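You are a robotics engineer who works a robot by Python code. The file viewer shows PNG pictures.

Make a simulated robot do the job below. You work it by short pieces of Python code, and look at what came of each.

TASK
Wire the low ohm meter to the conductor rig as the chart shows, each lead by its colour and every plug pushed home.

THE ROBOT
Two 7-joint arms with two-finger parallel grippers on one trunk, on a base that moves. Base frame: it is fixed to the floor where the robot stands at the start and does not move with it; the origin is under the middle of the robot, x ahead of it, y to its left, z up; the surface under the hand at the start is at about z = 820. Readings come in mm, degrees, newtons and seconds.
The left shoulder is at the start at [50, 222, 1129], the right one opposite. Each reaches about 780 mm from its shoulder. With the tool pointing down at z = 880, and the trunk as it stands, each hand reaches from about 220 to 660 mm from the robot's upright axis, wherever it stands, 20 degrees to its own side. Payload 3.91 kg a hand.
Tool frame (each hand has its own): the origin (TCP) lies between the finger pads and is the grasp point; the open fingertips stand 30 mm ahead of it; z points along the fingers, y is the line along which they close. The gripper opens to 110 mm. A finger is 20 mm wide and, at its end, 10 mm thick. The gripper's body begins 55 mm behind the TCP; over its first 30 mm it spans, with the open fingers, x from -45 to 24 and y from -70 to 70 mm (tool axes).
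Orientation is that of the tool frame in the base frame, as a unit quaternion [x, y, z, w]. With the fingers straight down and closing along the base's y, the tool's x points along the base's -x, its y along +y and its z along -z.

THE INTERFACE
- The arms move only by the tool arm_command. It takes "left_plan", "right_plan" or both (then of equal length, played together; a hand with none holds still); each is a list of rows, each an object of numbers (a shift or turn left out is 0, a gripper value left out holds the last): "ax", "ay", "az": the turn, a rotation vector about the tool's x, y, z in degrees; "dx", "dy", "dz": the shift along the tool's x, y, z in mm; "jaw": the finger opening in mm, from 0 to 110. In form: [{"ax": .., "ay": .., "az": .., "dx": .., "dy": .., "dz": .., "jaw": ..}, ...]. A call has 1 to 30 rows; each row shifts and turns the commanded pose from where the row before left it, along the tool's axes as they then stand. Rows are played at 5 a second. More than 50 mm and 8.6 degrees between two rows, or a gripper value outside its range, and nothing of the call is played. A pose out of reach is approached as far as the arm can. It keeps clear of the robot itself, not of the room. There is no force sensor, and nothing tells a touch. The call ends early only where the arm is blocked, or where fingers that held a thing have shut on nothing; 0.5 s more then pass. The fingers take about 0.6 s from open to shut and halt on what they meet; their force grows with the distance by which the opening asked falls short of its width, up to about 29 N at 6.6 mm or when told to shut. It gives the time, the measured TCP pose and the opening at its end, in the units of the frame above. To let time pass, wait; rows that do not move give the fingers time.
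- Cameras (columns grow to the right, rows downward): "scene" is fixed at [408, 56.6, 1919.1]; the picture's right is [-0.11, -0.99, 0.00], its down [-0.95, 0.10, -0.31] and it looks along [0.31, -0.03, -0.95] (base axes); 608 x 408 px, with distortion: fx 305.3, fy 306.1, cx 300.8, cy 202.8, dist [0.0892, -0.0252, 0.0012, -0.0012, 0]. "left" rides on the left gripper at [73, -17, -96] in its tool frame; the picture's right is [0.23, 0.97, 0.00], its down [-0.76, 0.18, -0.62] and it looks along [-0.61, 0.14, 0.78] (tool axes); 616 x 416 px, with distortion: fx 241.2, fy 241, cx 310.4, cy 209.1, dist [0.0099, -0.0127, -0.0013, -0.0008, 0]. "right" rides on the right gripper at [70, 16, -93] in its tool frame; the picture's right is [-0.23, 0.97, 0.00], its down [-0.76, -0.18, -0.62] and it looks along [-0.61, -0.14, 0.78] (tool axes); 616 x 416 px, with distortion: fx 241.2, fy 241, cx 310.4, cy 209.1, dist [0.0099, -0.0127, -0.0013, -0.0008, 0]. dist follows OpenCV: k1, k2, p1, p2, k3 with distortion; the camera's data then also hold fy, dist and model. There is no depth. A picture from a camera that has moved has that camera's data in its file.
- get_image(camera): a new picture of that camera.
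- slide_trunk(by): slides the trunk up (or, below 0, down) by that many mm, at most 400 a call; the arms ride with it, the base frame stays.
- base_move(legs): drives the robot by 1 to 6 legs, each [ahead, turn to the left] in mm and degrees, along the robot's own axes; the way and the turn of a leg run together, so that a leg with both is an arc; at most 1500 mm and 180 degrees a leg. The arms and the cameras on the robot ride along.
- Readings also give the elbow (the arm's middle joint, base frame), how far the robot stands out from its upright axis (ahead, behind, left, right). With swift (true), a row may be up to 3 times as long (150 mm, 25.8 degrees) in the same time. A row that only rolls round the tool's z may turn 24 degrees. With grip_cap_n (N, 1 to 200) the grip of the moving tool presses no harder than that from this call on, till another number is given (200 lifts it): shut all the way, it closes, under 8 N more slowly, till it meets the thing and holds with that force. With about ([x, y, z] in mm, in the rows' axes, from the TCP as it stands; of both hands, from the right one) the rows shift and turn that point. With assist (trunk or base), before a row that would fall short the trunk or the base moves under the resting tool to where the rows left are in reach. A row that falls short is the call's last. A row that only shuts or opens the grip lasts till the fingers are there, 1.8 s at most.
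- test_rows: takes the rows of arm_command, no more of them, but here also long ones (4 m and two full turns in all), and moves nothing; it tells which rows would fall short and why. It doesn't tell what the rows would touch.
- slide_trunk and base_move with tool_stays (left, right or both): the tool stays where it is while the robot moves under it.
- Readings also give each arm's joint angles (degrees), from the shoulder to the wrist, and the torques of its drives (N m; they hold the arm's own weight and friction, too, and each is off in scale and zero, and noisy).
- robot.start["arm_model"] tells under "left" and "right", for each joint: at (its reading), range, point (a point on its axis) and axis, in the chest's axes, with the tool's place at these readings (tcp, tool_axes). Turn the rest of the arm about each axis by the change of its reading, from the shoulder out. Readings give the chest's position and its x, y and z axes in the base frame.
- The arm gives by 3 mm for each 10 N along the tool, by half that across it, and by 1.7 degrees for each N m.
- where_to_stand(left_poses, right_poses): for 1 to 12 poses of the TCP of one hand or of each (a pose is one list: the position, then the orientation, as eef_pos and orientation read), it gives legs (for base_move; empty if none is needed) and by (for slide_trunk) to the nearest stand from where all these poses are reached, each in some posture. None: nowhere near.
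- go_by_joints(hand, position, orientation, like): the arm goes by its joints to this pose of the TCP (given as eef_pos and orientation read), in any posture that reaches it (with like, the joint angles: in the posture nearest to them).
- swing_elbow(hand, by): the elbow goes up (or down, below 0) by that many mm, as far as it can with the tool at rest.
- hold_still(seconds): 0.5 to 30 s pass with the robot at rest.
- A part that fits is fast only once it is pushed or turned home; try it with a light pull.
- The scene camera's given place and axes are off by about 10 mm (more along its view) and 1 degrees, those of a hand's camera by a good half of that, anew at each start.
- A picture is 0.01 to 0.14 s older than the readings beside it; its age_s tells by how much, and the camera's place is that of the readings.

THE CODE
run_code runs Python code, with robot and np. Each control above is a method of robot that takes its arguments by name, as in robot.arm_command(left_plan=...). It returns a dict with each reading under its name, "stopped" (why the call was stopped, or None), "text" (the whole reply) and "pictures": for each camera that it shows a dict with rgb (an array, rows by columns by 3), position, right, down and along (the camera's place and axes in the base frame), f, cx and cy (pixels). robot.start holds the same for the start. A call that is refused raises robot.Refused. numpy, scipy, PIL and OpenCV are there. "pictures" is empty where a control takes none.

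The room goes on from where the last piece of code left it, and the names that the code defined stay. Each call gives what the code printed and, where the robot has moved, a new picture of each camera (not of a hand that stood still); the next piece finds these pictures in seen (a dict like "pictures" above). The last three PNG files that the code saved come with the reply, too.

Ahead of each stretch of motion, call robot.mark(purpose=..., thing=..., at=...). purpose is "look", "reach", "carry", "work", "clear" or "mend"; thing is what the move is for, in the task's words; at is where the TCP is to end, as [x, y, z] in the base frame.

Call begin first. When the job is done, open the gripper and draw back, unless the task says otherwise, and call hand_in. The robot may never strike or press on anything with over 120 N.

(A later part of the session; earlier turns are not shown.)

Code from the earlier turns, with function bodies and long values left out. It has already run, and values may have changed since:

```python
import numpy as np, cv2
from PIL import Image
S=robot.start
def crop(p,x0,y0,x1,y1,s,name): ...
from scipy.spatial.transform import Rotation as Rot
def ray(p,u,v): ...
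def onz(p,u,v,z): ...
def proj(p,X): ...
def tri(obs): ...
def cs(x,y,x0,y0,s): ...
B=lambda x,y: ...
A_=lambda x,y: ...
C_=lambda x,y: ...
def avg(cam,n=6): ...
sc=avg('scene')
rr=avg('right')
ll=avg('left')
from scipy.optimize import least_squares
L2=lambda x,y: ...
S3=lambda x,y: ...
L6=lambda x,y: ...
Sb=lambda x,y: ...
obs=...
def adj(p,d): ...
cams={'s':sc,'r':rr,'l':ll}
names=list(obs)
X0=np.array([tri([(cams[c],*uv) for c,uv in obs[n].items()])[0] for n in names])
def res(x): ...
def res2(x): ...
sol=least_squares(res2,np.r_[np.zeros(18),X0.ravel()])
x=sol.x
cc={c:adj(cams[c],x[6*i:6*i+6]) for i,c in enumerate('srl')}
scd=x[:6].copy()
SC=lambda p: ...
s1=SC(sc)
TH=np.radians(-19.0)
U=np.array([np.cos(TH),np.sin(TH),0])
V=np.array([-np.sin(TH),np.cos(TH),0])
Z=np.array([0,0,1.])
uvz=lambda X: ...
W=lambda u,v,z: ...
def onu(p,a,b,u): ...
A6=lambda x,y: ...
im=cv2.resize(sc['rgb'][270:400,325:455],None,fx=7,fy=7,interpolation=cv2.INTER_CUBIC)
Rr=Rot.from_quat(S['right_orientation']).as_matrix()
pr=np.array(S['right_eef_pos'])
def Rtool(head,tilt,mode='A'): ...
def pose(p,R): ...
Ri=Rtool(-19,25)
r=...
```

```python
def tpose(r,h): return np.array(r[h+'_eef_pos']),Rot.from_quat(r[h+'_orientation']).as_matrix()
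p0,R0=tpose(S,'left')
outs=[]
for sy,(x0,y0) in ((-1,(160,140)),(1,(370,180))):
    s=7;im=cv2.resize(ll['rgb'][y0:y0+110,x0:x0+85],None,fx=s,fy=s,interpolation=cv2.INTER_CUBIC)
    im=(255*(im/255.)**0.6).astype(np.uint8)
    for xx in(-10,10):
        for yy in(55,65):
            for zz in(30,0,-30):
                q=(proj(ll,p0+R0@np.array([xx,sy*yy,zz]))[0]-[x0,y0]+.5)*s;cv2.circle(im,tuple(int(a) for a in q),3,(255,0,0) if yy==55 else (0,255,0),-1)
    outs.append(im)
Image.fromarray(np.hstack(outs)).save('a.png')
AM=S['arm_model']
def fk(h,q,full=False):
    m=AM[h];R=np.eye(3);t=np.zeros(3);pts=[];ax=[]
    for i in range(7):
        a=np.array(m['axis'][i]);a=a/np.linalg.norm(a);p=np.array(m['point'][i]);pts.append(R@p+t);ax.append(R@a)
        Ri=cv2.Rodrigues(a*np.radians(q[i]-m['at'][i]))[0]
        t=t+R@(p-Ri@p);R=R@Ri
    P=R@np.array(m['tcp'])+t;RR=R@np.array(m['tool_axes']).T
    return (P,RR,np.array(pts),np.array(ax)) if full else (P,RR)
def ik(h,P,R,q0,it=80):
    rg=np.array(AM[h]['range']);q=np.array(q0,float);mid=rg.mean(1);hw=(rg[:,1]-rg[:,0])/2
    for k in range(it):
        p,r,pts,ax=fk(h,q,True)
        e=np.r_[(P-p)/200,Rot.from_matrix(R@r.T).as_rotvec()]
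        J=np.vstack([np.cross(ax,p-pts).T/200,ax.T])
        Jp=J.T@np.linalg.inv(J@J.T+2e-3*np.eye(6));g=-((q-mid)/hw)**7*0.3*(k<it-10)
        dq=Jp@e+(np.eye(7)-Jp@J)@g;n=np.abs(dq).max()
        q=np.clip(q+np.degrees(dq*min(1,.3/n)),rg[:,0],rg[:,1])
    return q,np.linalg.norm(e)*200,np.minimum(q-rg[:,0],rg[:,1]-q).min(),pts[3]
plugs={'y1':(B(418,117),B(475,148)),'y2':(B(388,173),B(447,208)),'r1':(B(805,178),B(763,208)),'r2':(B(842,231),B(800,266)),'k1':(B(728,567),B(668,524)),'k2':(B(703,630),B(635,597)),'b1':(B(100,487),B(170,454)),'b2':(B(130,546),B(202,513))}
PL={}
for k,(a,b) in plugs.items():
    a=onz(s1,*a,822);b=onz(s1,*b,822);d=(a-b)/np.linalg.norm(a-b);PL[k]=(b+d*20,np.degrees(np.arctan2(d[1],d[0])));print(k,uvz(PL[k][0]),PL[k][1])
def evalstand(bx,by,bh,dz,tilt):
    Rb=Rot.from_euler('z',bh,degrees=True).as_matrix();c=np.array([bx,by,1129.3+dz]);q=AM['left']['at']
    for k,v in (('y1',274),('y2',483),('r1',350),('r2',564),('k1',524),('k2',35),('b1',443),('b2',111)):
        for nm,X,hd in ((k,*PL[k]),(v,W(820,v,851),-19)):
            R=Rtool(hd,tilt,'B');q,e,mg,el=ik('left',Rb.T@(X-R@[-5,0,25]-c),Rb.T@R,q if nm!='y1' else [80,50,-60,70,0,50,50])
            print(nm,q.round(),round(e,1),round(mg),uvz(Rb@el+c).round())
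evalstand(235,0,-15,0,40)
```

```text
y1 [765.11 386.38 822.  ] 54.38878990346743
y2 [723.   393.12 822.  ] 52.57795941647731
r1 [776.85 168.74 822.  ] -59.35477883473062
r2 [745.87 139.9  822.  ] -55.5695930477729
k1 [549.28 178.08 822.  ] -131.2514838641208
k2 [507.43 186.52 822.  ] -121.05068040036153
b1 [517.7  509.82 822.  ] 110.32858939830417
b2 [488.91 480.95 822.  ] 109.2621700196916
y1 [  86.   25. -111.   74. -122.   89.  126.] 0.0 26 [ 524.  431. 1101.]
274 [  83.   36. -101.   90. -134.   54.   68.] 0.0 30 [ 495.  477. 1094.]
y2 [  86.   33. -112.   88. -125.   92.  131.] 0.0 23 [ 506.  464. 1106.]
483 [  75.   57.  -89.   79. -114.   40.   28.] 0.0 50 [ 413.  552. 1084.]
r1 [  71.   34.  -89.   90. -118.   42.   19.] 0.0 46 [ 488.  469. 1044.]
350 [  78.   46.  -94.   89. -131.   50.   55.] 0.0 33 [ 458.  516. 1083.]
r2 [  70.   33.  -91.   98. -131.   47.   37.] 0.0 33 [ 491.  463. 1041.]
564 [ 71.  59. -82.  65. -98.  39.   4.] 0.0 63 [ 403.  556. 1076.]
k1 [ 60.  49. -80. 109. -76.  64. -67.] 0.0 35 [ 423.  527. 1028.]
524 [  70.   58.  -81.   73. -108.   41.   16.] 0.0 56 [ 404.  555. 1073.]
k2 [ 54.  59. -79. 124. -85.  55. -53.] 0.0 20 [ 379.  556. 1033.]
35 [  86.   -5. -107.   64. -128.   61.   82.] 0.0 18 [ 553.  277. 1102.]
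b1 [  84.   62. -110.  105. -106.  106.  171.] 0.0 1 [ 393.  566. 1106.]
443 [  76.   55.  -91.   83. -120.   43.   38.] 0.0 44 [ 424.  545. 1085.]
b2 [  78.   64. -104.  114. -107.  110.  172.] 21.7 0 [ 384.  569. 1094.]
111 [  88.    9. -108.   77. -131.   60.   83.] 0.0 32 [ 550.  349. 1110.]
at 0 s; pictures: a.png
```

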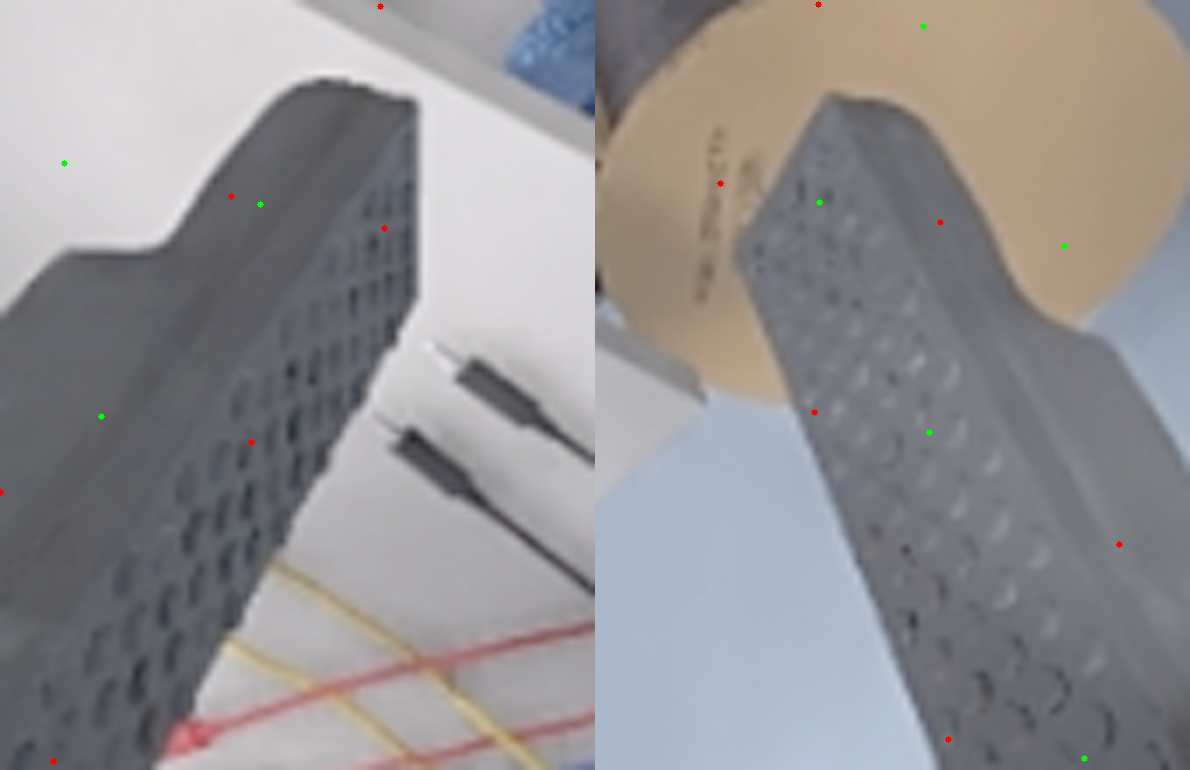

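```python
evalstand(224,-35,-18,0,38)
VIEWS={}
def snap(name,cam='left',n=6):
    r=robot.get_image(camera=cam);p=avg(cam,n);VIEWS[name]=p
    if cam!='scene': p['tp'],p['tR']=tpose(LAST,cam);p['jaw']=LAST[cam+'_gripper_width']
    return p
LAST=S
snap('L0');snap('R0','right')
robot.mark(purpose='reach',thing='yellow lead',at=[496,27,1202])
LAST=robot.base_move(legs=[[228,-18]]);print(LAST['text'])
snap('L1');snap('R1','right');snap('S1','scene');
```

```text
y1 [  85.   36. -109.   79. -123.   87.  123.] 0.0 28 [ 516.  428. 1102.]
274 [  81.   45.  -97.   92. -131.   54.   61.] 0.0 33 [ 486.  465. 1091.]
y2 [  85.   44. -109.   92. -127.   90.  127.] 0.0 25 [ 492.  459. 1103.]
483 [  74.   63.  -87.   75. -106.   41.   18.] 0.0 58 [ 413.  521. 1088.]
r1 [  69.   43.  -86.   93. -114.   43.   14.] 0.0 50 [ 482.  456. 1049.]
350 [  75.   54.  -89.   90. -126.   50.   48.] 0.0 38 [ 449.  496. 1081.]
r2 [  68.   42.  -88.  102. -128.   47.   32.] 0.0 36 [ 483.  452. 1044.]
564 [ 69.  62. -78.  59. -90.  42.  -7.] 0.0 57 [ 411.  520. 1078.]
k1 [ 57.  59. -77. 113. -75.  65. -70.] 0.0 31 [ 410.  511. 1042.]
524 [  67.   63.  -76.   68. -100.   42.    5.] 0.0 64 [ 408.  522. 1075.]
k2 [ 50.  69. -75. 126. -82.  56. -59.] 0.0 18 [ 362.  536. 1054.]
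35 [  87.    6. -107.   74. -128.   62.   83.] 0.0 29 [ 566.  281. 1110.]
b1 [  78.   73. -102.  106. -111.  105.  164.] 0.0 8 [ 367.  544. 1103.]
443 [  75.   61.  -88.   81. -113.   42.   28.] 0.0 51 [ 420.  517. 1088.]
b2 [  73.   75.  -98.  115. -111.  107.  171.] 0.0 1 [ 356.  546. 1098.]
111 [  87.   20. -106.   84. -131.   61.   80.] 0.0 33 [ 554.  350. 1109.]
t: 2.0
left_eef_pos: [494.5, 28.0, 1202.7]
left_orientation: [0.155, 0.988, -0.001, 0.001]
left_gripper_width: 110.2
left_joint angles: [136.2, 43.8, -80.8, 118.4, -39.0, 106.3, -94.5]
left_joint torques: [9.37, -2.25, 4.02, -2.91, -0.03, 0.02, 0.03]
left_elbow: [541.7, 299.4, 1296.2]
right_eef_pos: [563.8, -250.2, 1149.8]
right_orientation: [0.157, 0.988, 0.0, 0.0]
right_gripper_width: 110.1
right_joint angles: [125.2, 30.3, -94.5, 96.6, -58.2, 99.5, -112.1]
right_joint torques: [11.08, 0.02, 6.0, -2.73, 0.0, -0.06, -0.04]
right_elbow: [368.8, -455.6, 1281.6]
trunk travel left (down, up): [-371.0, 112.0]
robot x, y, heading: [220.7, -34.7, -18.0]
stands out: [437.0, 293.0, 476.0, 416.0]
chest position: [222.1, -34.6, 1128.4]
chest axes: [[0.9514, -0.3078, -0.0003], [0.3078, 0.9514, 0.0], [0.0002, -0.0001, 1.0]]
at 2 s; pictures: scene, right, left
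```

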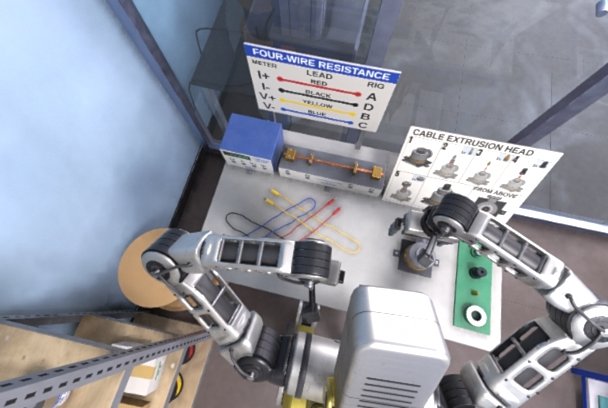

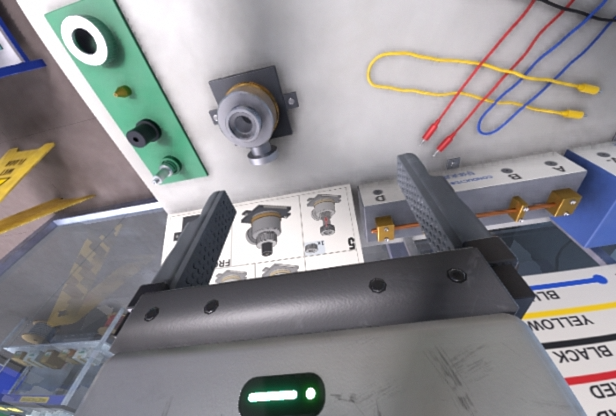

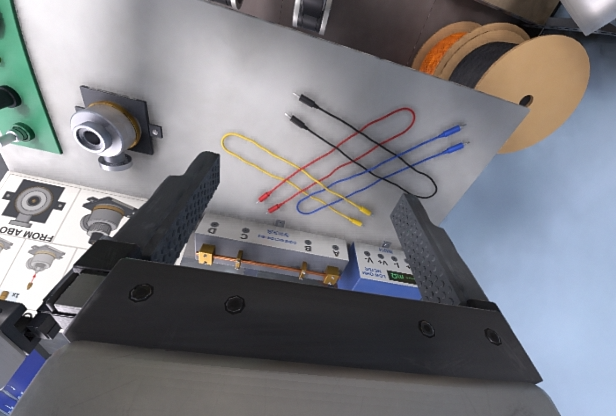

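```python
crop(VIEWS['L1'],190,180,420,300,6,'a.png');crop(VIEWS['L1'],210,80,480,235,5,'b.png');crop(VIEWS['R1'],360,60,616,240,5,'c.png')
```

```text
at 2 s; pictures: a.png, b.png, c.png
```

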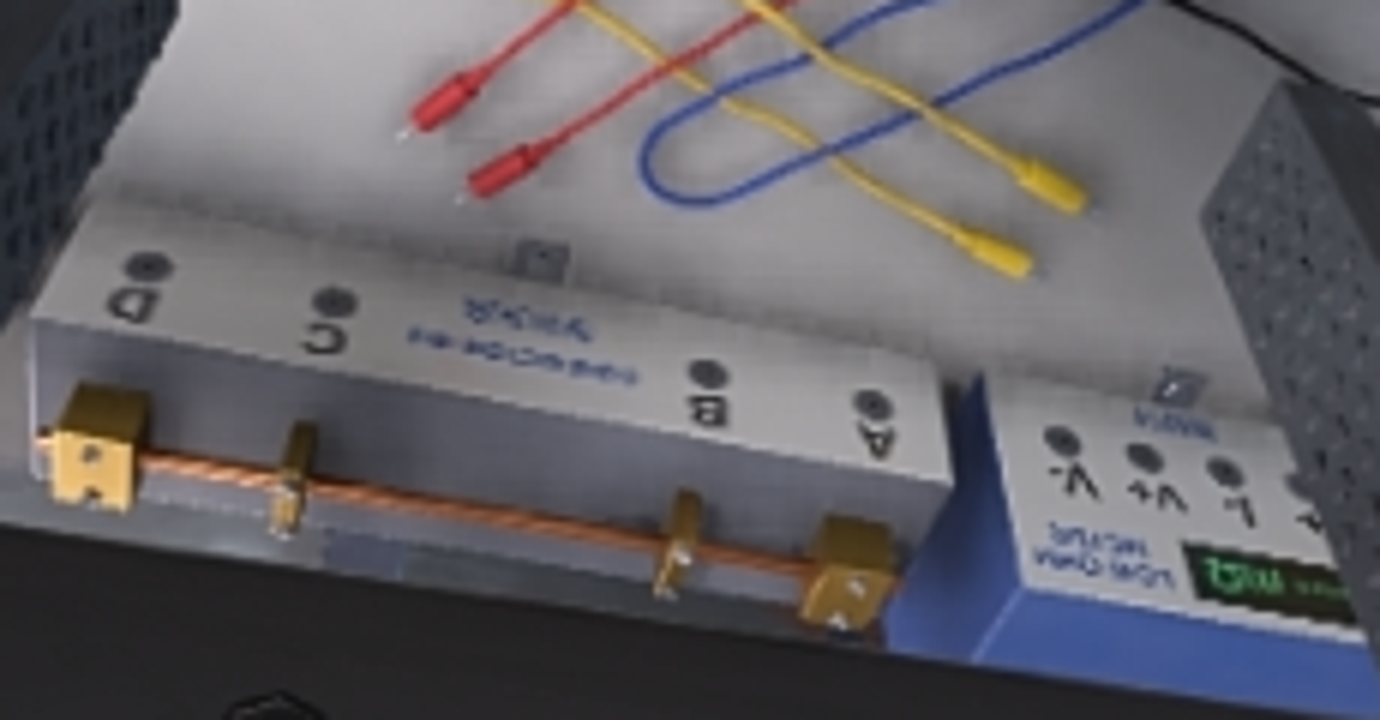

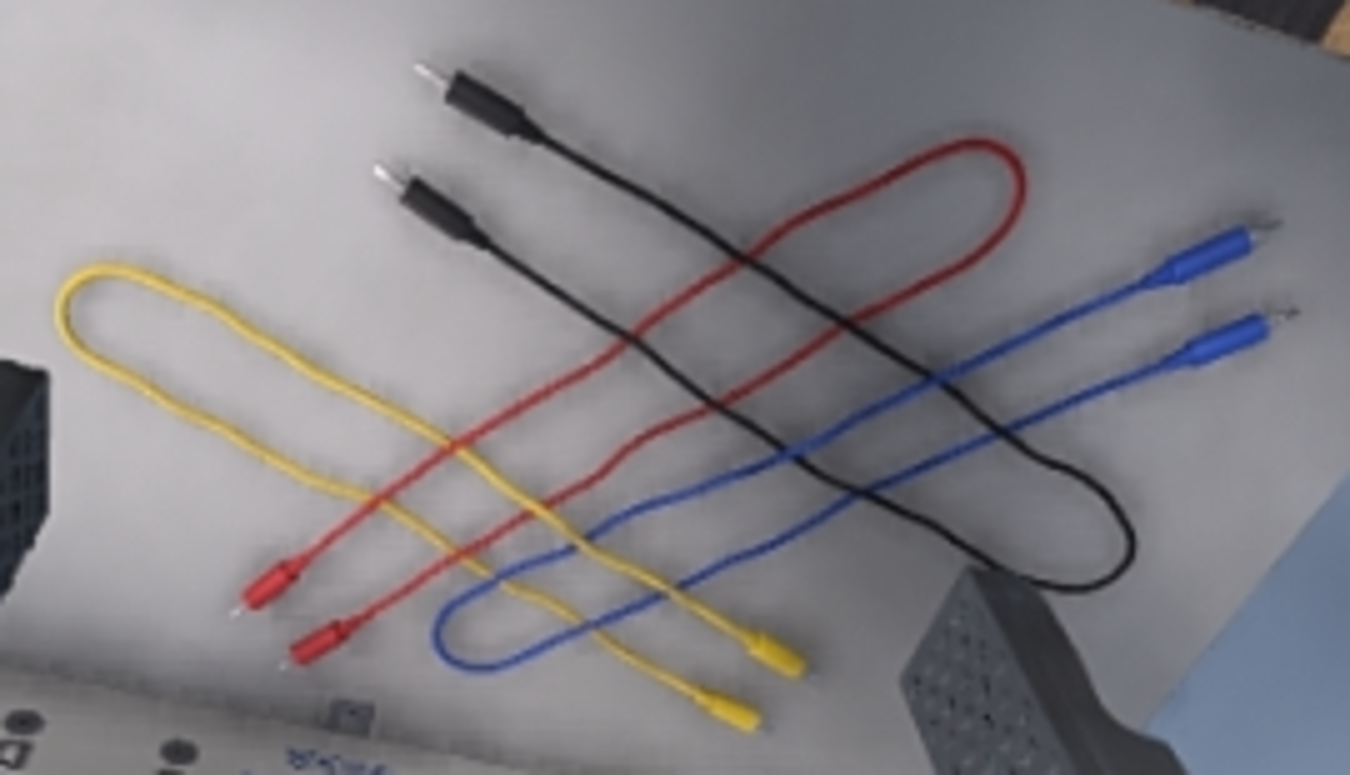

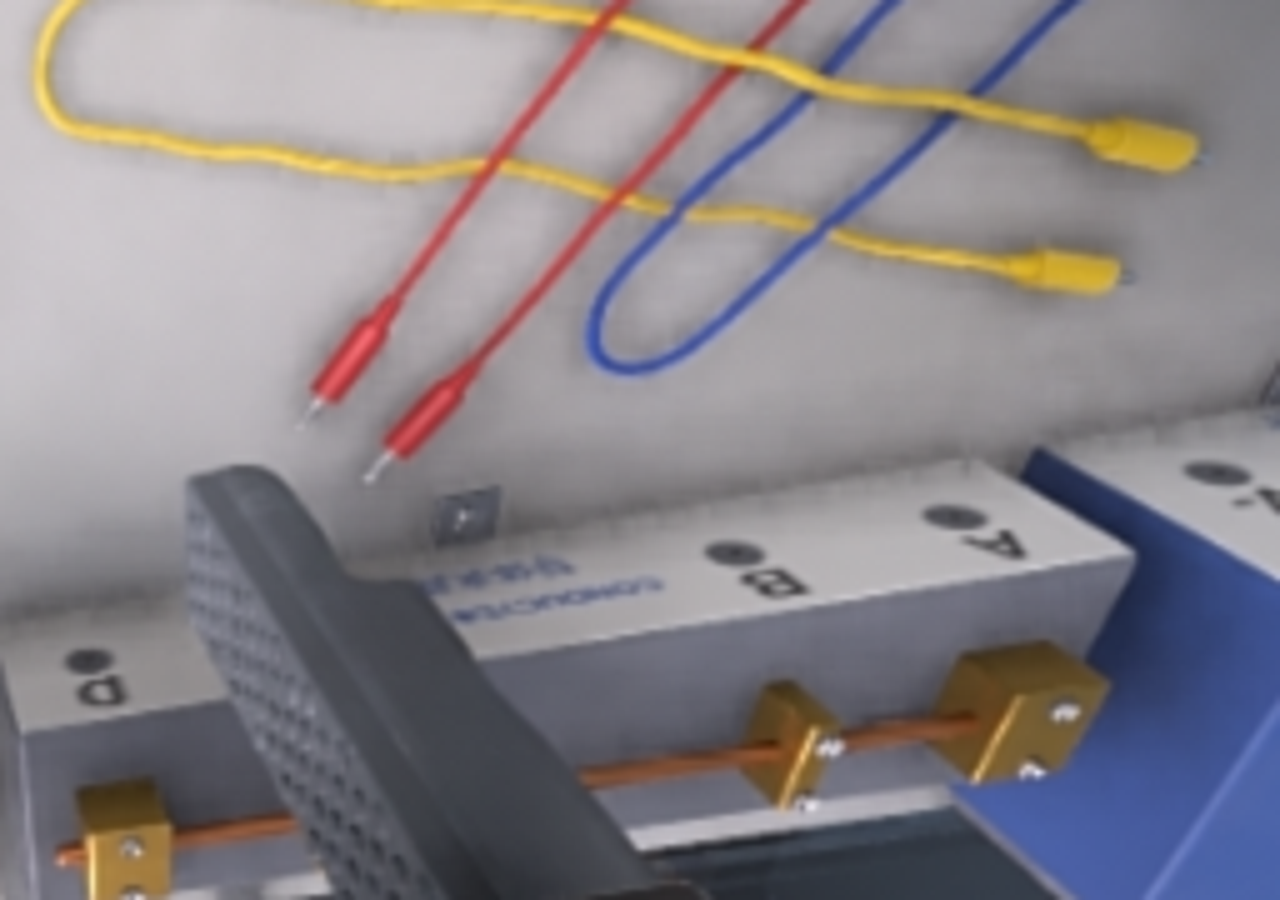

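```python
La=lambda x,y:cs(x,y,190,180,6);Lb=lambda x,y:cs(x,y,210,80,5);Rc=lambda x,y:cs(x,y,360,60,5)
VIEWS['S0']=sc
OB={}
for n,o in obs.items():
    if n in('legL','legR','rack','hole'):continue
    OB[n]={{'s':'S0','r':'R0','l':'L0'}[c]:(*uv,.6) for c,uv in o.items()}
def add(v,d,f,sg=.4):
    for n,xy in d.items(): OB.setdefault(n,{})[v]=(*f(*xy),sg)
add('L1',{'D':(148,266),'C':(333,301),'B':(708,374),'A':(872,405),'V-':(1062,441),'V+':(1144,457),'I-':(1224,472),'tab':(541,259),'red1':(500,174),'y2':(1054,187),'y1':(1000,255)},La)
add('L1',{'blk1':(437,210),'blk2':(486,103),'blue1':(1230,340),'blue2':(1210,256)},Lb,.6)
add('R1',{'D':(88,661),'B':(734,553),'A':(954,517),'V-':(1217,473),'tab':(465,517),'red1':(425,418),'y2':(1148,146),'y1':(1075,271)},Rc)
add('S0',{'I+':(143,309),'I-':(204,322),'V+':(266,335),'V-':(328,349),'A':(470,382),'B':(587,406),'C':(843,462),'D':(964,490)},A6,.7)
F1=lambda x,y:cs(x,y,160,140,7);F2=lambda x,y:cs(x-595,y,370,180,7)
FING=[(1,-55.1,F1(417,99)),(-1,-55.1,F1(418,299)),(1,55.1,F2(831,91)),(-1,55.1,F2(735,245))]
def mount(p):
    Rc_=np.stack([p['right'],p['down'],p['along']],1);return p['tR'].T@(p['position']-p['tp']),p['tR'].T@Rc_
for v in('L0','L1','R0','R1'):print(v,*mount(VIEWS[v]),VIEWS[v]['position'],VIEWS[v]['tp'])
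print(S['pictures']['left']['position'])
TILT=40
def grasp_pose(X,hd,tilt=None):
    R=Rtool(hd,tilt or TILT,'B');return X-R@[-5,0,26],R
def chest(r): return np.array(r['chest position']),np.array(r['chest axes']).T
c,Rb=chest(LAST);pg,Rg=grasp_pose(*PL['y1']);ph=pg+[0,0,140]-U*20
q1,e,mg,el=ik('left',Rb.T@(ph-c),Rb.T@Rg,[85,36,-109,79,-123,87,123]);print(q1,e,mg)
q0=np.array(LAST['left_joint angles'])
for s in np.linspace(0,1,9):print(uvz(Rb@fk('left',q0+(q1-q0)*s)[0]+c))
```

```text
L0 [ 72.64 -16.14 -95.21] [[ 0.23 -0.76 -0.61]
 [ 0.97  0.18  0.14]
 [-0.   -0.62  0.78]] [ 167.2  126.5 1296.9] [ 240.   142.6 1201.8]
L1 [ 73.19 -18.83 -94.24] [[ 0.23 -0.76 -0.61]
 [ 0.97  0.18  0.14]
 [-0.   -0.62  0.78]] [ 418.9   32.7 1296.8] [ 494.5   28.  1202.7]
R0 [ 70.12  16.26 -91.96] [[-0.23 -0.76 -0.61]
 [ 0.97 -0.18 -0.14]
 [-0.   -0.62  0.78]] [ 320.9  -83.  1241.5] [ 390.8  -99.4 1149.4]
R1 [ 70.26  15.17 -92.8 ] [[-0.23 -0.76 -0.61]
 [ 0.97 -0.18 -0.14]
 [-0.   -0.62  0.78]] [ 501.7 -214.  1242.6] [ 563.8 -250.2 1149.8]
[ 167.2  126.5 1296.9]
[ 107.72   39.8  -115.23   90.91 -110.89   97.01  120.85] 2.0283767485792975e-13 17.986894344203236
[ 458.82  187.6  1201.98]
[ 507.68  190.24 1186.39]
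[ 555.17  199.69 1165.07]
[ 599.65  215.93 1138.85]
[ 639.67  238.59 1108.97]
[ 674.18  266.94 1076.97]
[ 702.6   299.92 1044.58]
[ 724.85  336.14 1013.47]
[741.39 374.01 985.08]
at 2 s; pictures: none, as the robot has not moved
```

```python
robot.mark(purpose='reach',thing='yellow lead, first plug',at=[float(a) for a in pg])
LAST=robot.go_by_joints(hand='left',position=[float(a) for a in ph],orientation=pose(ph,Rg)[3:],like=[float(a) for a in q1]);print(LAST['text']);print(ph,pose(ph,Rg)[3:])
CMD=[ph.copy(),Rg.copy()]
p=snap('L2');crop(p,0,0,616,330,2,'a.png')
```

```text
t: 6.7
left_eef_pos: [823.2, 112.1, 984.8]
left_orientation: [0.836, 0.429, 0.303, -0.158]
left_gripper_width: 110.2
left_joint angles: [106.1, 40.2, -112.9, 90.5, -112.2, 98.1, 119.9]
left_joint torques: [19.04, -2.42, 5.62, -1.15, -0.37, 0.33, 0.04]
left_elbow: [613.7, 258.4, 1187.9]
right_eef_pos: [564.1, -250.2, 1150.2]
right_orientation: [0.157, 0.988, 0.0, 0.0]
right_gripper_width: 110.1
right_joint angles: [125.2, 30.3, -94.5, 96.6, -58.2, 99.5, -112.1]
right_joint torques: [10.54, 0.26, 5.7, -2.46, -0.02, -0.12, -0.01]
right_elbow: [368.8, -455.6, 1281.6]
trunk travel left (down, up): [-371.0, 112.0]
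robot x, y, heading: [221.2, -34.8, -18.0]
stands out: [597.0, 293.0, 472.0, 416.0]
chest position: [222.4, -34.6, 1128.7]
chest axes: [[0.9514, -0.308, 0.0001], [0.308, 0.9514, 0.0], [-0.0001, 0.0, 1.0]]
[822.81 112.27 985.13] [0.8358200183769793, 0.42944978570235065, 0.3042136078930507, -0.15630693910765495]
at 7 s; pictures: scene, left, a.png
```

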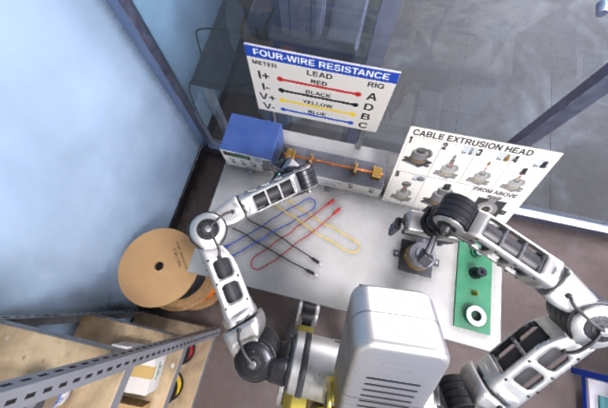

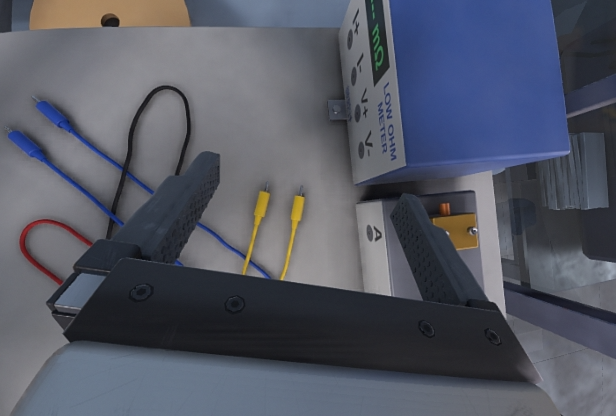

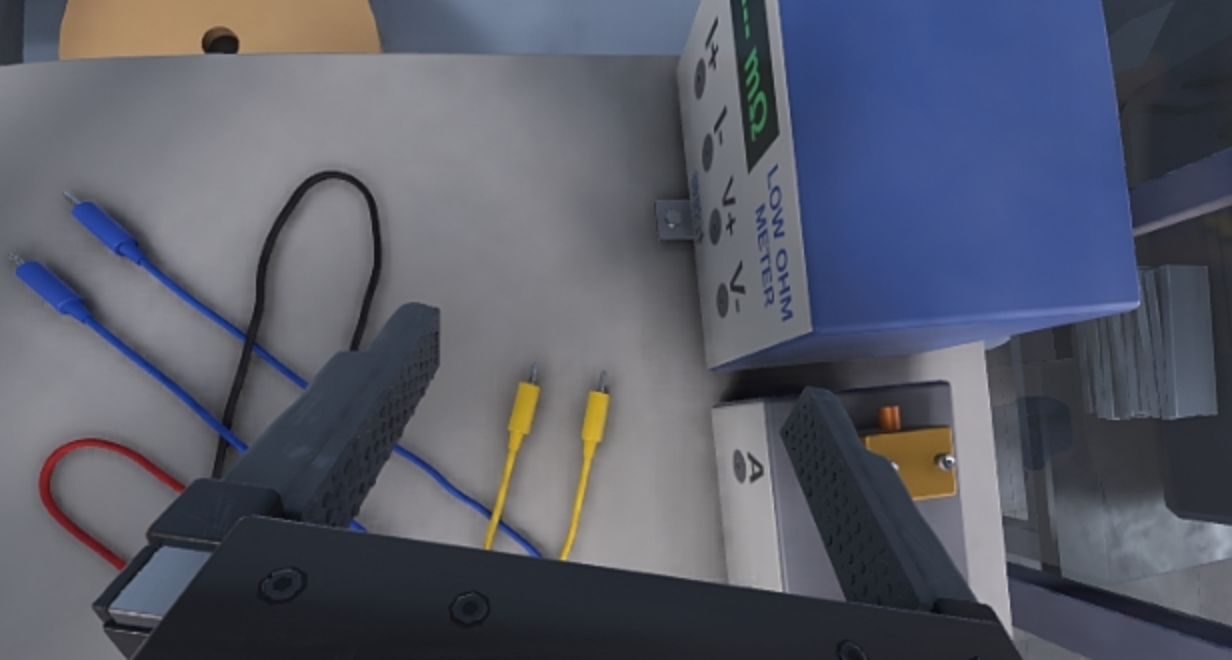

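```python
crop(p,240,175,320,240,12,'a.png');crop(p,320,20,400,170,7,'b.png');crop(p,0,85,100,175,9,'c.png')
def blob(p,uv,rad,show=False):
    g=p['rgb'].astype(np.float32).mean(2);s=8
    x0=int(round(uv[0]))-rad;y0=int(round(uv[1]))-rad
    g=cv2.copyMakeBorder(g,40,40,40,40,cv2.BORDER_REPLICATE)
    pa=cv2.resize(g[y0+40:y0+41+2*rad,x0+40:x0+41+2*rad],None,fx=s,fy=s,interpolation=cv2.INTER_CUBIC)
    c=((np.array(uv)-[x0,y0]+.5)*s).astype(int)
    hi=np.percentile(pa,70);lo=np.median(pa[c[1]-12:c[1]+12,c[0]-12:c[0]+12])
    m=(pa<(hi+lo)/2).astype(np.uint8);m=cv2.morphologyEx(m,cv2.MORPH_OPEN,cv2.getStructuringElement(cv2.MORPH_ELLIPSE,(17,17)))
    cn=cv2.findContours(m,cv2.RETR_EXTERNAL,cv2.CHAIN_APPROX_NONE)[0]
    k=max(cn,key=lambda k:cv2.pointPolygonTest(k,(int(c[0]),int(c[1])),True))
    (a,b),(w,h),an=cv2.fitEllipse(k)
    return np.array([x0+(a+.5)/s-.5,y0+(b+.5)/s-.5]),(round(w/s,2),round(h/s,2))
for n,xy in {'I+':(700,80),'I-':(708,153),'V+':(715,226),'V-':(722,300),'A':(739,466)}.items():
    c_,sz=blob(p,L2(*xy),14);print(n,c_,sz,L2(*xy))
for v in('L1','R1'):
    for n in('A','B','C','D','V-','V+','I-'):
        if v in OB[n]: print(v,n,*blob(VIEWS[v],OB[n][v][:2],9),np.array(OB[n][v][:2]))
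```

```text
I+ [349.49  39.35] (5.19, 20.29) (349.75, 39.75)
I- [353.27  76.1 ] (5.26, 18.93) (353.75, 76.25)
V+ [357.06 113.16] (5.89, 17.85) (357.25, 112.75)
V- [360.76 149.78] (5.77, 17.0) (360.75, 149.75)
A [369.3  232.68] (5.83, 16.47) (369.25, 232.75)
L1 A [335.08 247.05] (4.48, 6.69) [334.92 247.08]
L1 B [307.57 241.84] (4.44, 6.7) [307.58 241.92]
L1 C [245.39 229.99] (4.83, 7.3) [245.08 229.75]
L1 D [214.3  224.03] (4.76, 7.81) [214.25 223.92]
L1 V- [366.68 253.07] (4.14, 6.54) [366.58 253.08]
L1 V+ [380.37 255.76] (3.83, 6.66) [380.25 255.75]
L1 I- [393.76 258.26] (3.81, 6.63) [393.58 258.25]
R1 A [550.44 162.98] (4.36, 12.58) [550.4 163. ]
R1 B [506.41 170.3 ] (4.46, 11.5) [506.4 170.2]
R1 D [377.27 191.76] (4.73, 8.99) [377.2 191.8]
R1 V- [602.97 154.24] (4.14, 13.21) [603.  154.2]
at 7 s; pictures: a.png, b.png, c.png
```

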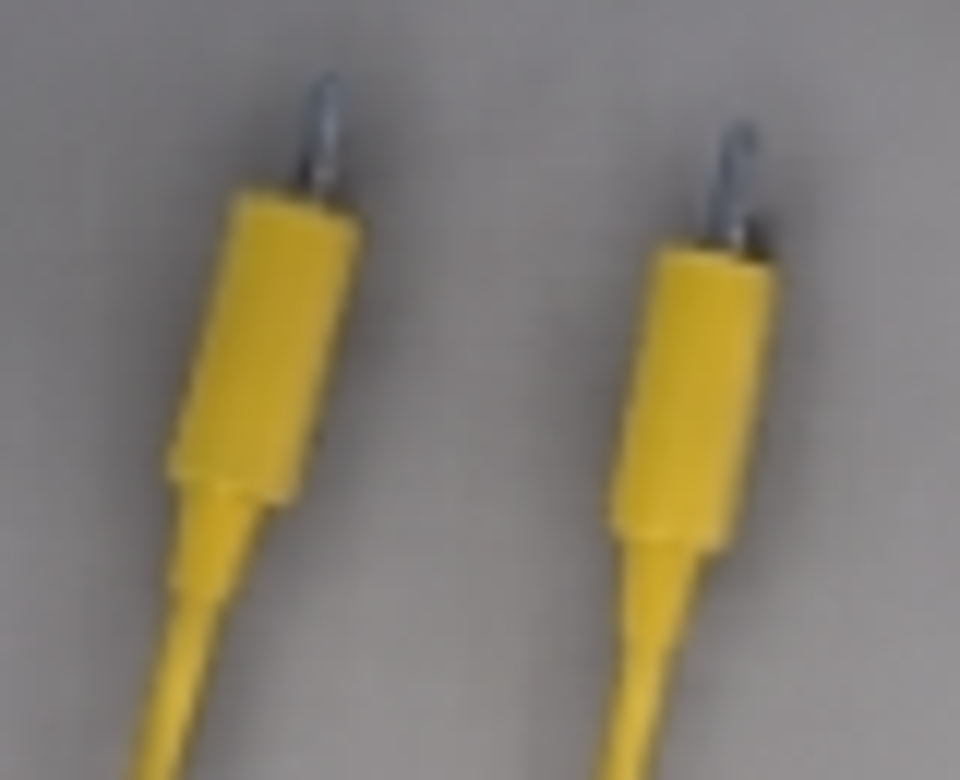

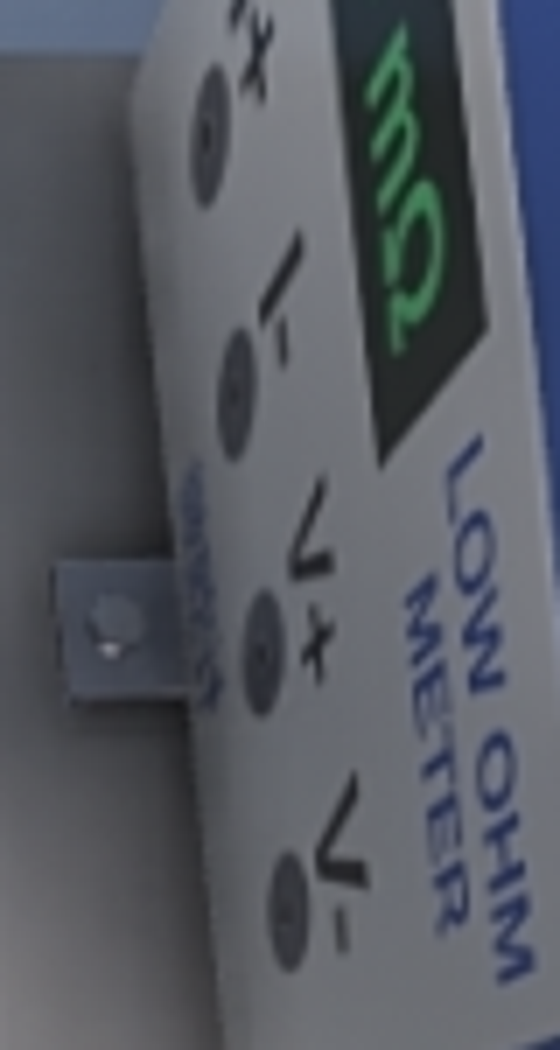

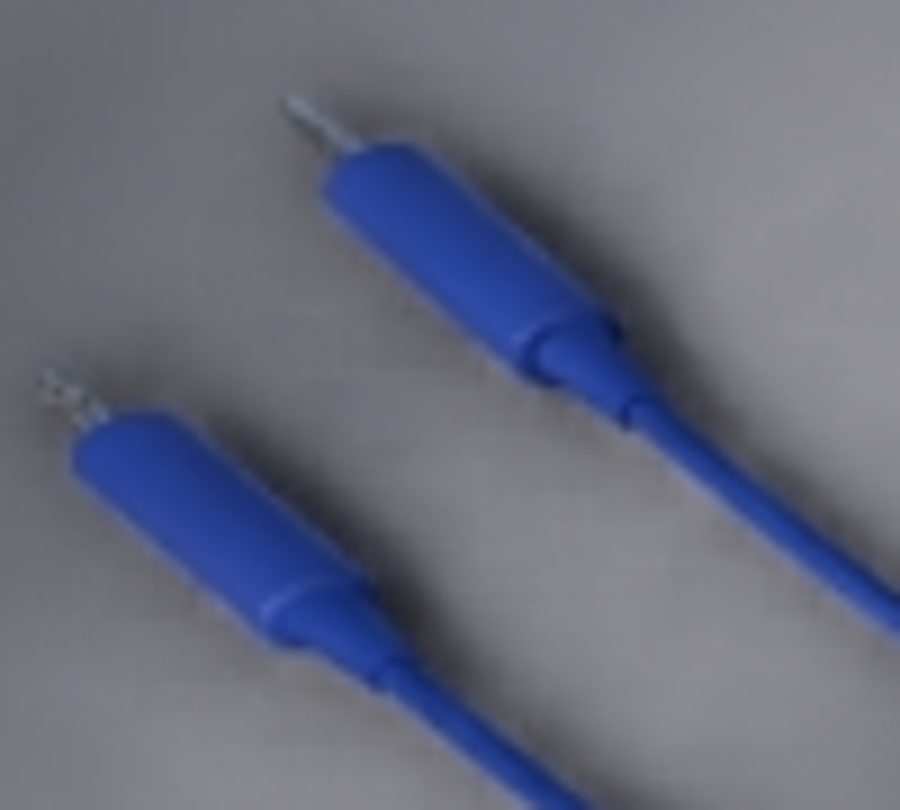

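```python
SOCK=['I+','I-','V+','V-','A','B','C','D']
for n,xy in {'I+':(700,80),'I-':(708,153),'V+':(715,226),'V-':(722,300),'A':(739,466)}.items(): OB[n]['L2']=(*blob(p,L2(*xy),14)[0],.2)
for v in('L1','R1'):
    for n in SOCK:
        if v in OB[n]: OB[n][v]=(*blob(VIEWS[v],OB[n][v][:2],9)[0],.2)
add('L2',{'y1':(695,399),'y2':(266,346)},lambda x,y:cs(x,y,240,175,12),.25)
add('L2',{'blue1':(474,266),'blue2':(222,531)},lambda x,y:cs(x,y,0,85,9),.4)
def nominal(pre,pos):
    Rs=Rot.from_matrix(np.array([mount(VIEWS[v])[1] for v in VIEWS if v[0]==pre])).mean().as_matrix();return np.array(pos,float),Rs
NOM={'L':nominal('L',[73,-17,-95.7]),'R':nominal('R',[70,16,-92.7])}
rv=lambda d:cv2.Rodrigues(np.radians(np.array(d,float)))[0]
def camR(p): 
    u,_,vt=np.linalg.svd(np.stack([p['right'],p['down'],p['along']],1));return u@vt
def toolmeas(v):
    p=VIEWS[v]
    if 'tm' not in p:
        t,Rm=NOM[v[0]];R2=camR(p)@Rm.T;R=Rot.from_matrix(np.array([R2,p['tR']])).mean().as_matrix()
        p['tm']=((p['position']-R@t+p['tp'])/2,R)
    return p['tm']
def mkcam(p,pos,R):
    q=dict(p);q['position']=pos;q['right'],q['down'],q['along']=R.T;return q
CAL={'L':np.zeros(6),'R':np.zeros(6),'S':scd.copy()};DV={};PT={};FP=np.array([9.,30.])
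def tcam(h='L',cal=None):
    d=(cal or CAL)[h];t,Rm=NOM[h];return mkcam(VIEWS[h+'0'],t+d[:3],rv(d[3:])@Rm)
def toolp(v,dv=None):
    tp,R=toolmeas(v);e=(DV if dv is None else dv).get(v,np.zeros(6));return tp+e[:3],rv(e[3:])@R
def cam(v,cal=None,dv=None):
    cal=cal or CAL;p=VIEWS[v];d=cal[v[0]]
    if v[0]=='S':return adj(p,d)
    tp,R=toolp(v,dv);t,Rm=NOM[v[0]];return mkcam(p,tp+R@(t+d[:3]),R@rv(d[3:])@Rm)
ONT=['blue1','blue2','blk1','blk2','red1','y1','y2']
def BA(verbose=True):
    global FP,COV
    ns=[n for n in OB if len(OB[n])>1];vs=sorted({v for n in ns for v in OB[n]});hv=[v for v in vs if v[0]!='S']
    for n in ns:
        if n not in PT:PT[n]=tri([(cam(v),*o[:2]) for v,o in OB[n].items()])[0]
    idx={v:[i for i,n in enumerate(ns) if v in OB[n]] for v in vs};O={v:np.array([OB[ns[i]][v] for i in idx[v]]) for v in vs}
    k=20+6*len(hv)
    def un(x):return {'L':x[:6],'R':x[6:12],'S':x[12:18]},x[18:20],{v:x[20+6*i:26+6*i] for i,v in enumerate(hv)},x[k:].reshape(-1,3)
    def f(x):
        cal,fp,dv,X=un(x);r=[]
        for v in vs:r.append(((proj(cam(v,cal,dv),X[idx[v]])-O[v][:,:2])/O[v][:,2:]).ravel())
        r.append(((proj(tcam('L',cal),[[a*fp[0],y,fp[1]] for a,y,_ in FING])-np.array([q[2] for q in FING]))/.5).ravel())
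        r+=[x[:12]/np.tile([4,4,4,.5,.5,.5],2),x[12:18]/[10,10,15,1,1,1],(fp-[9.5,30])/[1.5,.5],x[20:k]/np.tile([.5,.5,.5,.12,.12,.12],len(hv))]
        zs=X[[ns.index(n) for n in ONT if n in ns],2];r.append((zs-zs.mean())/.3)
        for g in(SOCK[:4],SOCK[4:]):
            Y=X[[ns.index(n) for n in g]];d=Y[0]-Y[3];nn=np.cross(d,Z);nn/=np.linalg.norm(nn)
            r+=[(Y[:,2]-Y[:,2].mean())/.05,(Y[1:3]-Y[0])@nn/.05]
        return np.concatenate(r)
    x0=np.r_[CAL['L'],CAL['R'],CAL['S'],FP,np.concatenate([DV.get(v,np.zeros(6)) for v in hv]),np.concatenate([PT[n] for n in ns])]
    s=least_squares(f,x0,loss='soft_l1',f_scale=2,x_scale='jac',max_nfev=30);cal,FP,dv,X=un(s.x);CAL.update(cal);DV.update(dv);PT.update(dict(zip(ns,X)))
    sd=np.sqrt(np.diag(np.linalg.inv(s.jac.T@s.jac)))
    print('cost',round(s.cost,1),len(s.fun)-len(x0),'L',cal['L'],sd[:6],'FP',FP,'zplug',np.mean([PT[n][2] for n in ONT if n in ns]).round(2))
    if verbose:
        for v in hv:print(v,dv[v],'maxres',np.abs(proj(cam(v),X[idx[v]])-O[v][:,:2]).max().round(2))
        for n in SOCK+ONT:
            if n in ns:print(n,uvz(PT[n]),sd[k:].reshape(-1,3)[ns.index(n)])
        print(proj(tcam(),[[a*FP[0],y,FP[1]] for a,y,_ in FING])-np.array([q[2] for q in FING]))
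BA()
```

```text
cost 593.1 108 L [ 2.98 -0.82  2.26  0.15  0.11 -0.15] [1.02 1.26 2.54 0.19 0.21 0.19] FP [ 8.98 26.48] zplug 823.93
L0 [ 0.64 -0.5  -0.05 -0.11 -0.16 -0.03] maxres 0.88
L1 [ 2.11 -0.33 -1.21 -0.42 -0.02  0.15] maxres 1.93
L2 [ 4.07 -1.21  2.04  0.02 -0.68 -0.08] maxres 6.08
R0 [-0.47  0.13  0.3   0.07  0.06 -0.08] maxres 2.27
R1 [-0.64 -0.62  0.85  0.03  0.01  0.24] maxres 5.24
I+ [833.04 560.13 860.75] [4.85 3.53 4.63]
I- [828.84 513.98 860.77] [4.6  2.32 4.63]
V+ [825.1  472.69 860.8 ] [4.62 2.05 4.63]
V- [821.46 432.38 860.8 ] [4.97 1.84 4.63]
A [839.51 345.19 847.64] [4.   2.28 4.15]
B [839.43 275.91 847.64] [3.92 1.74 4.15]
C [839.21 111.44 847.64] [3.4  1.95 4.15]
D [839.09  34.98 847.64] [3.3  2.07 4.15]
blue1 [515.6  504.58 823.88] [2.99 1.97 3.64]
blue2 [486.94 476.24 823.91] [2.86 1.89 3.64]
blk1 [545.62 178.18 823.9 ] [2.27 1.35 3.64]
blk2 [503.68 186.77 823.89] [2.15 1.35 3.64]
red1 [770.84 166.7  823.84] [2.97 1.53 3.65]
y1 [757.04 381.12 824.13] [3.39 1.37 3.64]
y2 [716.93 390.46 823.96] [3.24 1.39 3.64]
[[-5.28 -0.88]
 [-4.99 -1.44]
 [-0.06 -0.53]
 [ 0.78 -0.11]]
at 7 s; pictures: none, as the robot has not moved
```

```python
FP=np.array([9.,30.,0.])
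def fingpts(fp):return [[a*fp[0],y-np.sign(y)*fp[2],fp[1]] for a,y,_ in FING]
def BA(verbose=True,fresh=False):
    global FP
    ns=[n for n in OB if len(OB[n])>1];vs=sorted({v for n in ns for v in OB[n]});hv=[v for v in vs if v[0]!='S']
    if fresh: CAL.update({'L':np.zeros(6),'R':np.zeros(6),'S':scd.copy()});DV.clear();PT.clear()
    for n in ns:
        if n not in PT:PT[n]=tri([(cam(v),*o[:2]) for v,o in OB[n].items()])[0]
    idx={v:[i for i,n in enumerate(ns) if v in OB[n]] for v in vs};O={v:np.array([OB[ns[i]][v] for i in idx[v]]) for v in vs}
    k=21+6*len(hv)
    def un(x):return {'L':x[:6],'R':x[6:12],'S':x[12:18]},x[18:21],{v:x[21+6*i:27+6*i] for i,v in enumerate(hv)},x[k:].reshape(-1,3)
    def f(x):
        cal,fp,dv,X=un(x);r=[]
        for v in vs:r.append(((proj(cam(v,cal,dv),X[idx[v]])-O[v][:,:2])/O[v][:,2:]).ravel())
        r.append(((proj(tcam('L',cal),fingpts(fp))-np.array([q[2] for q in FING]))/.5).ravel())
        r+=[x[:12]/np.tile([4,4,4,.5,.5,.5],2),x[12:18]/[10,10,15,1,1,1],(fp-[9.5,30,0])/[1.5,.5,2],x[21:k]/np.tile([.5,.5,.5,.12,.12,.12],len(hv))]
        zs=X[[ns.index(n) for n in ONT if n in ns],2];r.append((zs-zs.mean())/.3)
        for g in(SOCK[:4],SOCK[4:]):
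            Y=X[[ns.index(n) for n in g]];d=Y[0]-Y[3];nn=np.cross(d,Z);nn/=np.linalg.norm(nn)
            r+=[(Y[:,2]-Y[:,2].mean())/.05,(Y[1:3]-Y[0])@nn/.05]
        return np.concatenate(r)
    x0=np.r_[CAL['L'],CAL['R'],CAL['S'],FP,np.concatenate([DV.get(v,np.zeros(6)) for v in hv]),np.concatenate([PT[n] for n in ns])]
    x=x0.copy()
    for it in range(8):
        r0=f(x);J=np.stack([(f(x+1e-3*e)-r0)/1e-3 for e in np.eye(len(x))],1);w=np.ones(len(r0)) if it<2 else (1+(r0/2)**2)**-.25
        J=J*w[:,None];dx=np.linalg.lstsq(J,-r0*w,rcond=None)[0];x=x+dx
        if it>2 and np.abs(dx).max()<.05:break
    cal,FP,dv,X=un(x);CAL.update(cal);DV.update(dv);PT.update(dict(zip(ns,X)))
    sd=np.sqrt(np.diag(np.linalg.inv(J.T@J)))
    print('chi2',round((f(x)**2).sum(),1),len(r0)-len(x0),'L',cal['L'],sd[:6],'FP',FP,'zplug',np.mean([PT[n][2] for n in ONT if n in ns]).round(2))
    if verbose:
        for v in vs:
            e=proj(cam(v),X[idx[v]])-O[v][:,:2];j=np.abs(e).max(1).argmax();print(v,dv.get(v),'max',ns[idx[v][j]],e[j])
        for n in SOCK+ONT:
            if n in ns:print(n,uvz(PT[n]),sd[k:].reshape(-1,3)[ns.index(n)])
        print((proj(tcam(),fingpts(FP))-np.array([q[2] for q in FING])).ravel())
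BA(fresh=True)
```

```text
chi2 54.7 108 L [ 4.25 -2.71  2.8   0.25  0.36 -0.45] [1.39 0.5  1.92 0.13 0.13 0.1 ] FP [ 9.32 29.98  0.26] zplug 822.47
L0 [-0.02  0.03  0.11  0.02 -0.05  0.03] max blue2 [0.73 0.1 ]
L1 [-0.13  0.1  -0.2  -0.03  0.09  0.12] max blue1 [-0.67  0.16]
L2 [ 0.22 -0.24  0.02  0.01  0.02  0.  ] max y1 [-0.08 -0.19]
R0 [ 0.13  0.06  0.24  0.04 -0.08 -0.08] max scrR [-0.82 -0.31]
R1 [-0.22  0.06 -0.16 -0.02  0.11  0.09] max y1 [-0.6   0.04]
S0 None max blk2 [0.6 0.2]
I+ [823.66 559.43 853.75] [1.51 1.26 2.64]
I- [823.47 519.07 853.75] [1.37 1.02 2.64]
V+ [823.29 478.54 853.75] [1.26 0.86 2.64]
V- [823.11 438.37 853.75] [1.18 0.74 2.64]
A [822.47 347.54 854.39] [0.96 0.66 2.46]
B [822.35 272.47 854.38] [1.01 0.7  2.46]
C [822.08 112.56 854.38] [1.24 0.9  2.46]
D [821.95  37.33 854.38] [1.38 0.98 2.46]
blue1 [507.02 505.67 822.39] [1.11 1.05 2.39]
blue2 [478.21 477.06 822.45] [1.13 1.03 2.39]
blk1 [538.25 178.63 822.45] [1.24 0.97 2.4 ]
blk2 [496.34 186.93 822.45] [1.18 0.96 2.4 ]
red1 [761.38 168.73 822.5 ] [1.28 0.85 2.4 ]
y1 [750.27 383.27 822.63] [0.91 0.69 2.4 ]
y2 [710.   392.24 822.44] [0.88 0.69 2.39]
[ 0.15 -0.17 -0.19 -0.42 -0.43  0.01  0.15  0.75]
at 7 s; pictures: none, as the robot has not moved
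```

```python
from scipy.ndimage import map_coordinates
from scipy.spatial import ConvexHull
PR,PLEN,PIN=5.9,28.5,13.
def dirv(hd,pitch=0):h=np.radians(hd);t=np.radians(pitch);return np.array([np.cos(h)*np.cos(t),np.sin(h)*np.cos(t),np.sin(t)])
def circ(c,d,r,n=40):
    a=np.cross(d,[0.01,0.02,1]);a/=np.linalg.norm(a);b=np.cross(d,a);t=np.linspace(0,2*np.pi,n,endpoint=False)[:,None];return c+r*(np.cos(t)*a+np.sin(t)*b)
def hull(cm,c,d,s0,r0,s1,r1):
    q=proj(cm,np.vstack([circ(c+d*s0,d,r0),circ(c+d*s1,d,r1)]));h=ConvexHull(q);return q[h.vertices],h.equations
sdist=lambda eq,P:(P@eq[:,:2].T+eq[:,2]).max(1)
def edges(cm,c,d,R,Ln,w,occ=[]):
    hv,eq=hull(cm,c,d,-Ln/2,R,Ln/2,R);ex=[hull(cm,c,d,Ln/2,2.6,Ln/2+PIN,2.6)[1],hull(cm,c,d,-Ln/2,4.6,-Ln/2-12,3)[1]]+occ
    hv=np.vstack([hv,hv[:1]]);s=np.r_[0,np.cumsum(np.linalg.norm(np.diff(hv,axis=0),axis=1))];ss=np.arange(0,s[-1],.7)
    Pp=np.stack([np.interp(ss,s,hv[:,0]),np.interp(ss,s,hv[:,1])],1);N=eq[(Pp@eq[:,:2].T+eq[:,2]).argmax(1),:2];im=cm['rgb'].astype(float);out=[];t=np.arange(-w,w+.01,.1)
    for q,n in zip(Pp,N):
        if any(sdist(e,q[None])[0]<0 for e in ex):continue
        xy=q+t[:,None]*n;pr=np.stack([map_coordinates(im[...,k],[xy[:,1],xy[:,0]],order=1) for k in range(3)],1)
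        g=np.linalg.norm(pr[12:]-pr[:-12],axis=1);j=g.argmax()
        if g[j]<8 or j in(0,len(g)-1):continue
        m=np.clip(g-.7*g[j],0,None)*(abs(np.arange(len(g))-j)<12);out.append(q+n*(m@t[6:-6]/m.sum()))
    return np.array(out)
def fitplug(cm,c,hd,free=False,occ=[],ws=(5,3,2.2)):
    x=np.array([c[0],c[1],hd,PR,PLEN]);z=c[2]
    for w in ws:
        E=edges(cm,np.r_[x[:2],z],dirv(x[2]),x[3],x[4],w,occ)
        f=lambda x:np.r_[sdist(hull(cm,np.r_[x[:2],z],dirv(x[2]),-x[4]/2,x[3],x[4]/2,x[3])[1],E),(x[3:]-[PR,PLEN])*(.05 if free and w<4 else 10)]
        for it in range(8):
            r0=f(x);J=np.stack([(f(x+1e-2*e)-r0)/1e-2 for e in np.eye(5)],1);wt=(1+(r0/(.3 if it>2 else 2))**2)**-.5;wt[-2:]=1
            x=x+np.linalg.lstsq(J*wt[:,None],-r0*wt,rcond=None)[0]
    print('fit uv',uvz(np.r_[x[:2],z]),'hd',x[2].round(2),'R,L',x[3:],'n',len(E),'med',np.median(abs(f(x))).round(2))
    return np.r_[x[:2],z],x[2],E
def showplug(cm,c,d,name,E=None,rad=50,s=8,extra=[]):
    m=proj(cm,c+d*6)[0];x0=int(np.clip(m[0]-rad,0,cm['rgb'].shape[1]-2*rad));y0=int(np.clip(m[1]-rad,0,cm['rgb'].shape[0]-2*rad))
    im=cv2.resize(cm['rgb'][y0:y0+2*rad,x0:x0+2*rad],None,fx=s,fy=s,interpolation=cv2.INTER_CUBIC)
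    im=(255*np.clip(im/max(np.percentile(im,99.5),1),0,1)**.8).astype(np.uint8)
    T=lambda q:((np.array(q)-[x0,y0]+.5)*s-.5).round().astype(np.int32)
    for q in hull(cm,c,d,-PLEN/2,PR,PLEN/2,PR)[0]:cv2.circle(im,tuple(map(int,T(q))),1,(0,255,0),-1)
    if E is not None:
        for q in E:cv2.circle(im,tuple(map(int,T(q))),1,(255,0,255),-1)
    cv2.drawMarker(im,tuple(map(int,T(proj(cm,c+d*(PLEN/2+PIN))[0]))),(0,255,0),cv2.MARKER_CROSS,10)
    for X in extra:cv2.drawMarker(im,tuple(map(int,T(proj(cm,X)[0]))),(255,0,0),cv2.MARKER_CROSS,10)
    print(name,'origin',x0,y0,'scale',s);Image.fromarray(im).save(name)
def plan(wps,jaw=None,step=35,astep=8,start=None,ease=True):
    p,R=start or CMD;rows=[];K=[(p,R)]+list(wps)
    seg=[max(np.linalg.norm(b[0]-a[0])/step,np.degrees(Rot.from_matrix(a[1].T@b[1]).magnitude())/astep,1e-6) for a,b in zip(K,K[1:])];cum=np.r_[0,np.cumsum(seg)]
    n=int(np.ceil(cum[-1]-1e-6));w=np.ones(max(n,1))
    if ease and n>=2:w=np.r_[.5,np.ones(n-1),.5]
    for s in np.cumsum(w)/w.sum()*cum[-1]:
        i=min(np.searchsorted(cum,s-1e-9)-1,len(seg)-1);f=(s-cum[i])/seg[i];a,b=K[i],K[i+1]
        pn=a[0]+(b[0]-a[0])*f;Rn=a[1]@Rot.from_rotvec(Rot.from_matrix(a[1].T@b[1]).as_rotvec()*f).as_matrix()
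        row=dict(zip(('dx','dy','dz','ax','ay','az'),map(float,np.r_[R.T@(pn-p),np.degrees(Rot.from_matrix(R.T@Rn).as_rotvec())])))
        if jaw is not None:row['jaw']=float(jaw)
        rows.append(row);p,R=pn,Rn
    return rows
def report():
    p,R=tpose(LAST,'left');print('t',LAST['t'],'stop',LAST['stopped'],'tcp',uvz(p),'err',uvz(p-CMD[0]),uvz(np.degrees(Rot.from_matrix(R@CMD[1].T).as_rotvec())),'jaw',LAST['left_gripper_width'],'\n q',LAST['left_joint angles'],'tau',LAST['left_joint torques'],'chest',LAST['chest position'])
def go(wps,pre=[],post=[],**k):
    global LAST
    rows=pre+plan(wps,**k)+post;assert len(rows)<=30,len(rows)
    LAST=robot.arm_command(left_plan=rows);CMD[:]=[np.array(wps[-1][0]),np.array(wps[-1][1])];report()
    if LAST['stopped']:print(LAST['text'])
def mark(purpose,thing,at):robot.mark(purpose=purpose,thing=thing,at=[round(float(a),1) for a in at])
c1,h1,E=fitplug(cam('L2'),PT['y1'],58,True);showplug(cam('L2'),c1,dirv(h1),'a.png',E,30,12)
c2,h2,E=fitplug(cam('L2'),PT['y2'],54,True)
fitplug(cam('L2'),PT['blue1'],110,True);fitplug(cam('L2'),PT['blue2'],110,True);
```

```text
fit uv [750.   382.94 822.63] hd 54.48 R,L [ 5.72 27.98] n 78 med 0.08
a.png origin 268 172 scale 12
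fit uv [709.64 391.97 822.44] hd 50.97 R,L [ 5.78 27.96] n 82 med 0.06
fit uv [507.47 505.71 822.39] hd 112.93 R,L [ 5.91 27.03] n 104 med 0.1
fit uv [479.04 477.03 822.45] hd 114.18 R,L [ 5.88 27.21] n 103 med 0.12
at 7 s; pictures: a.png
```

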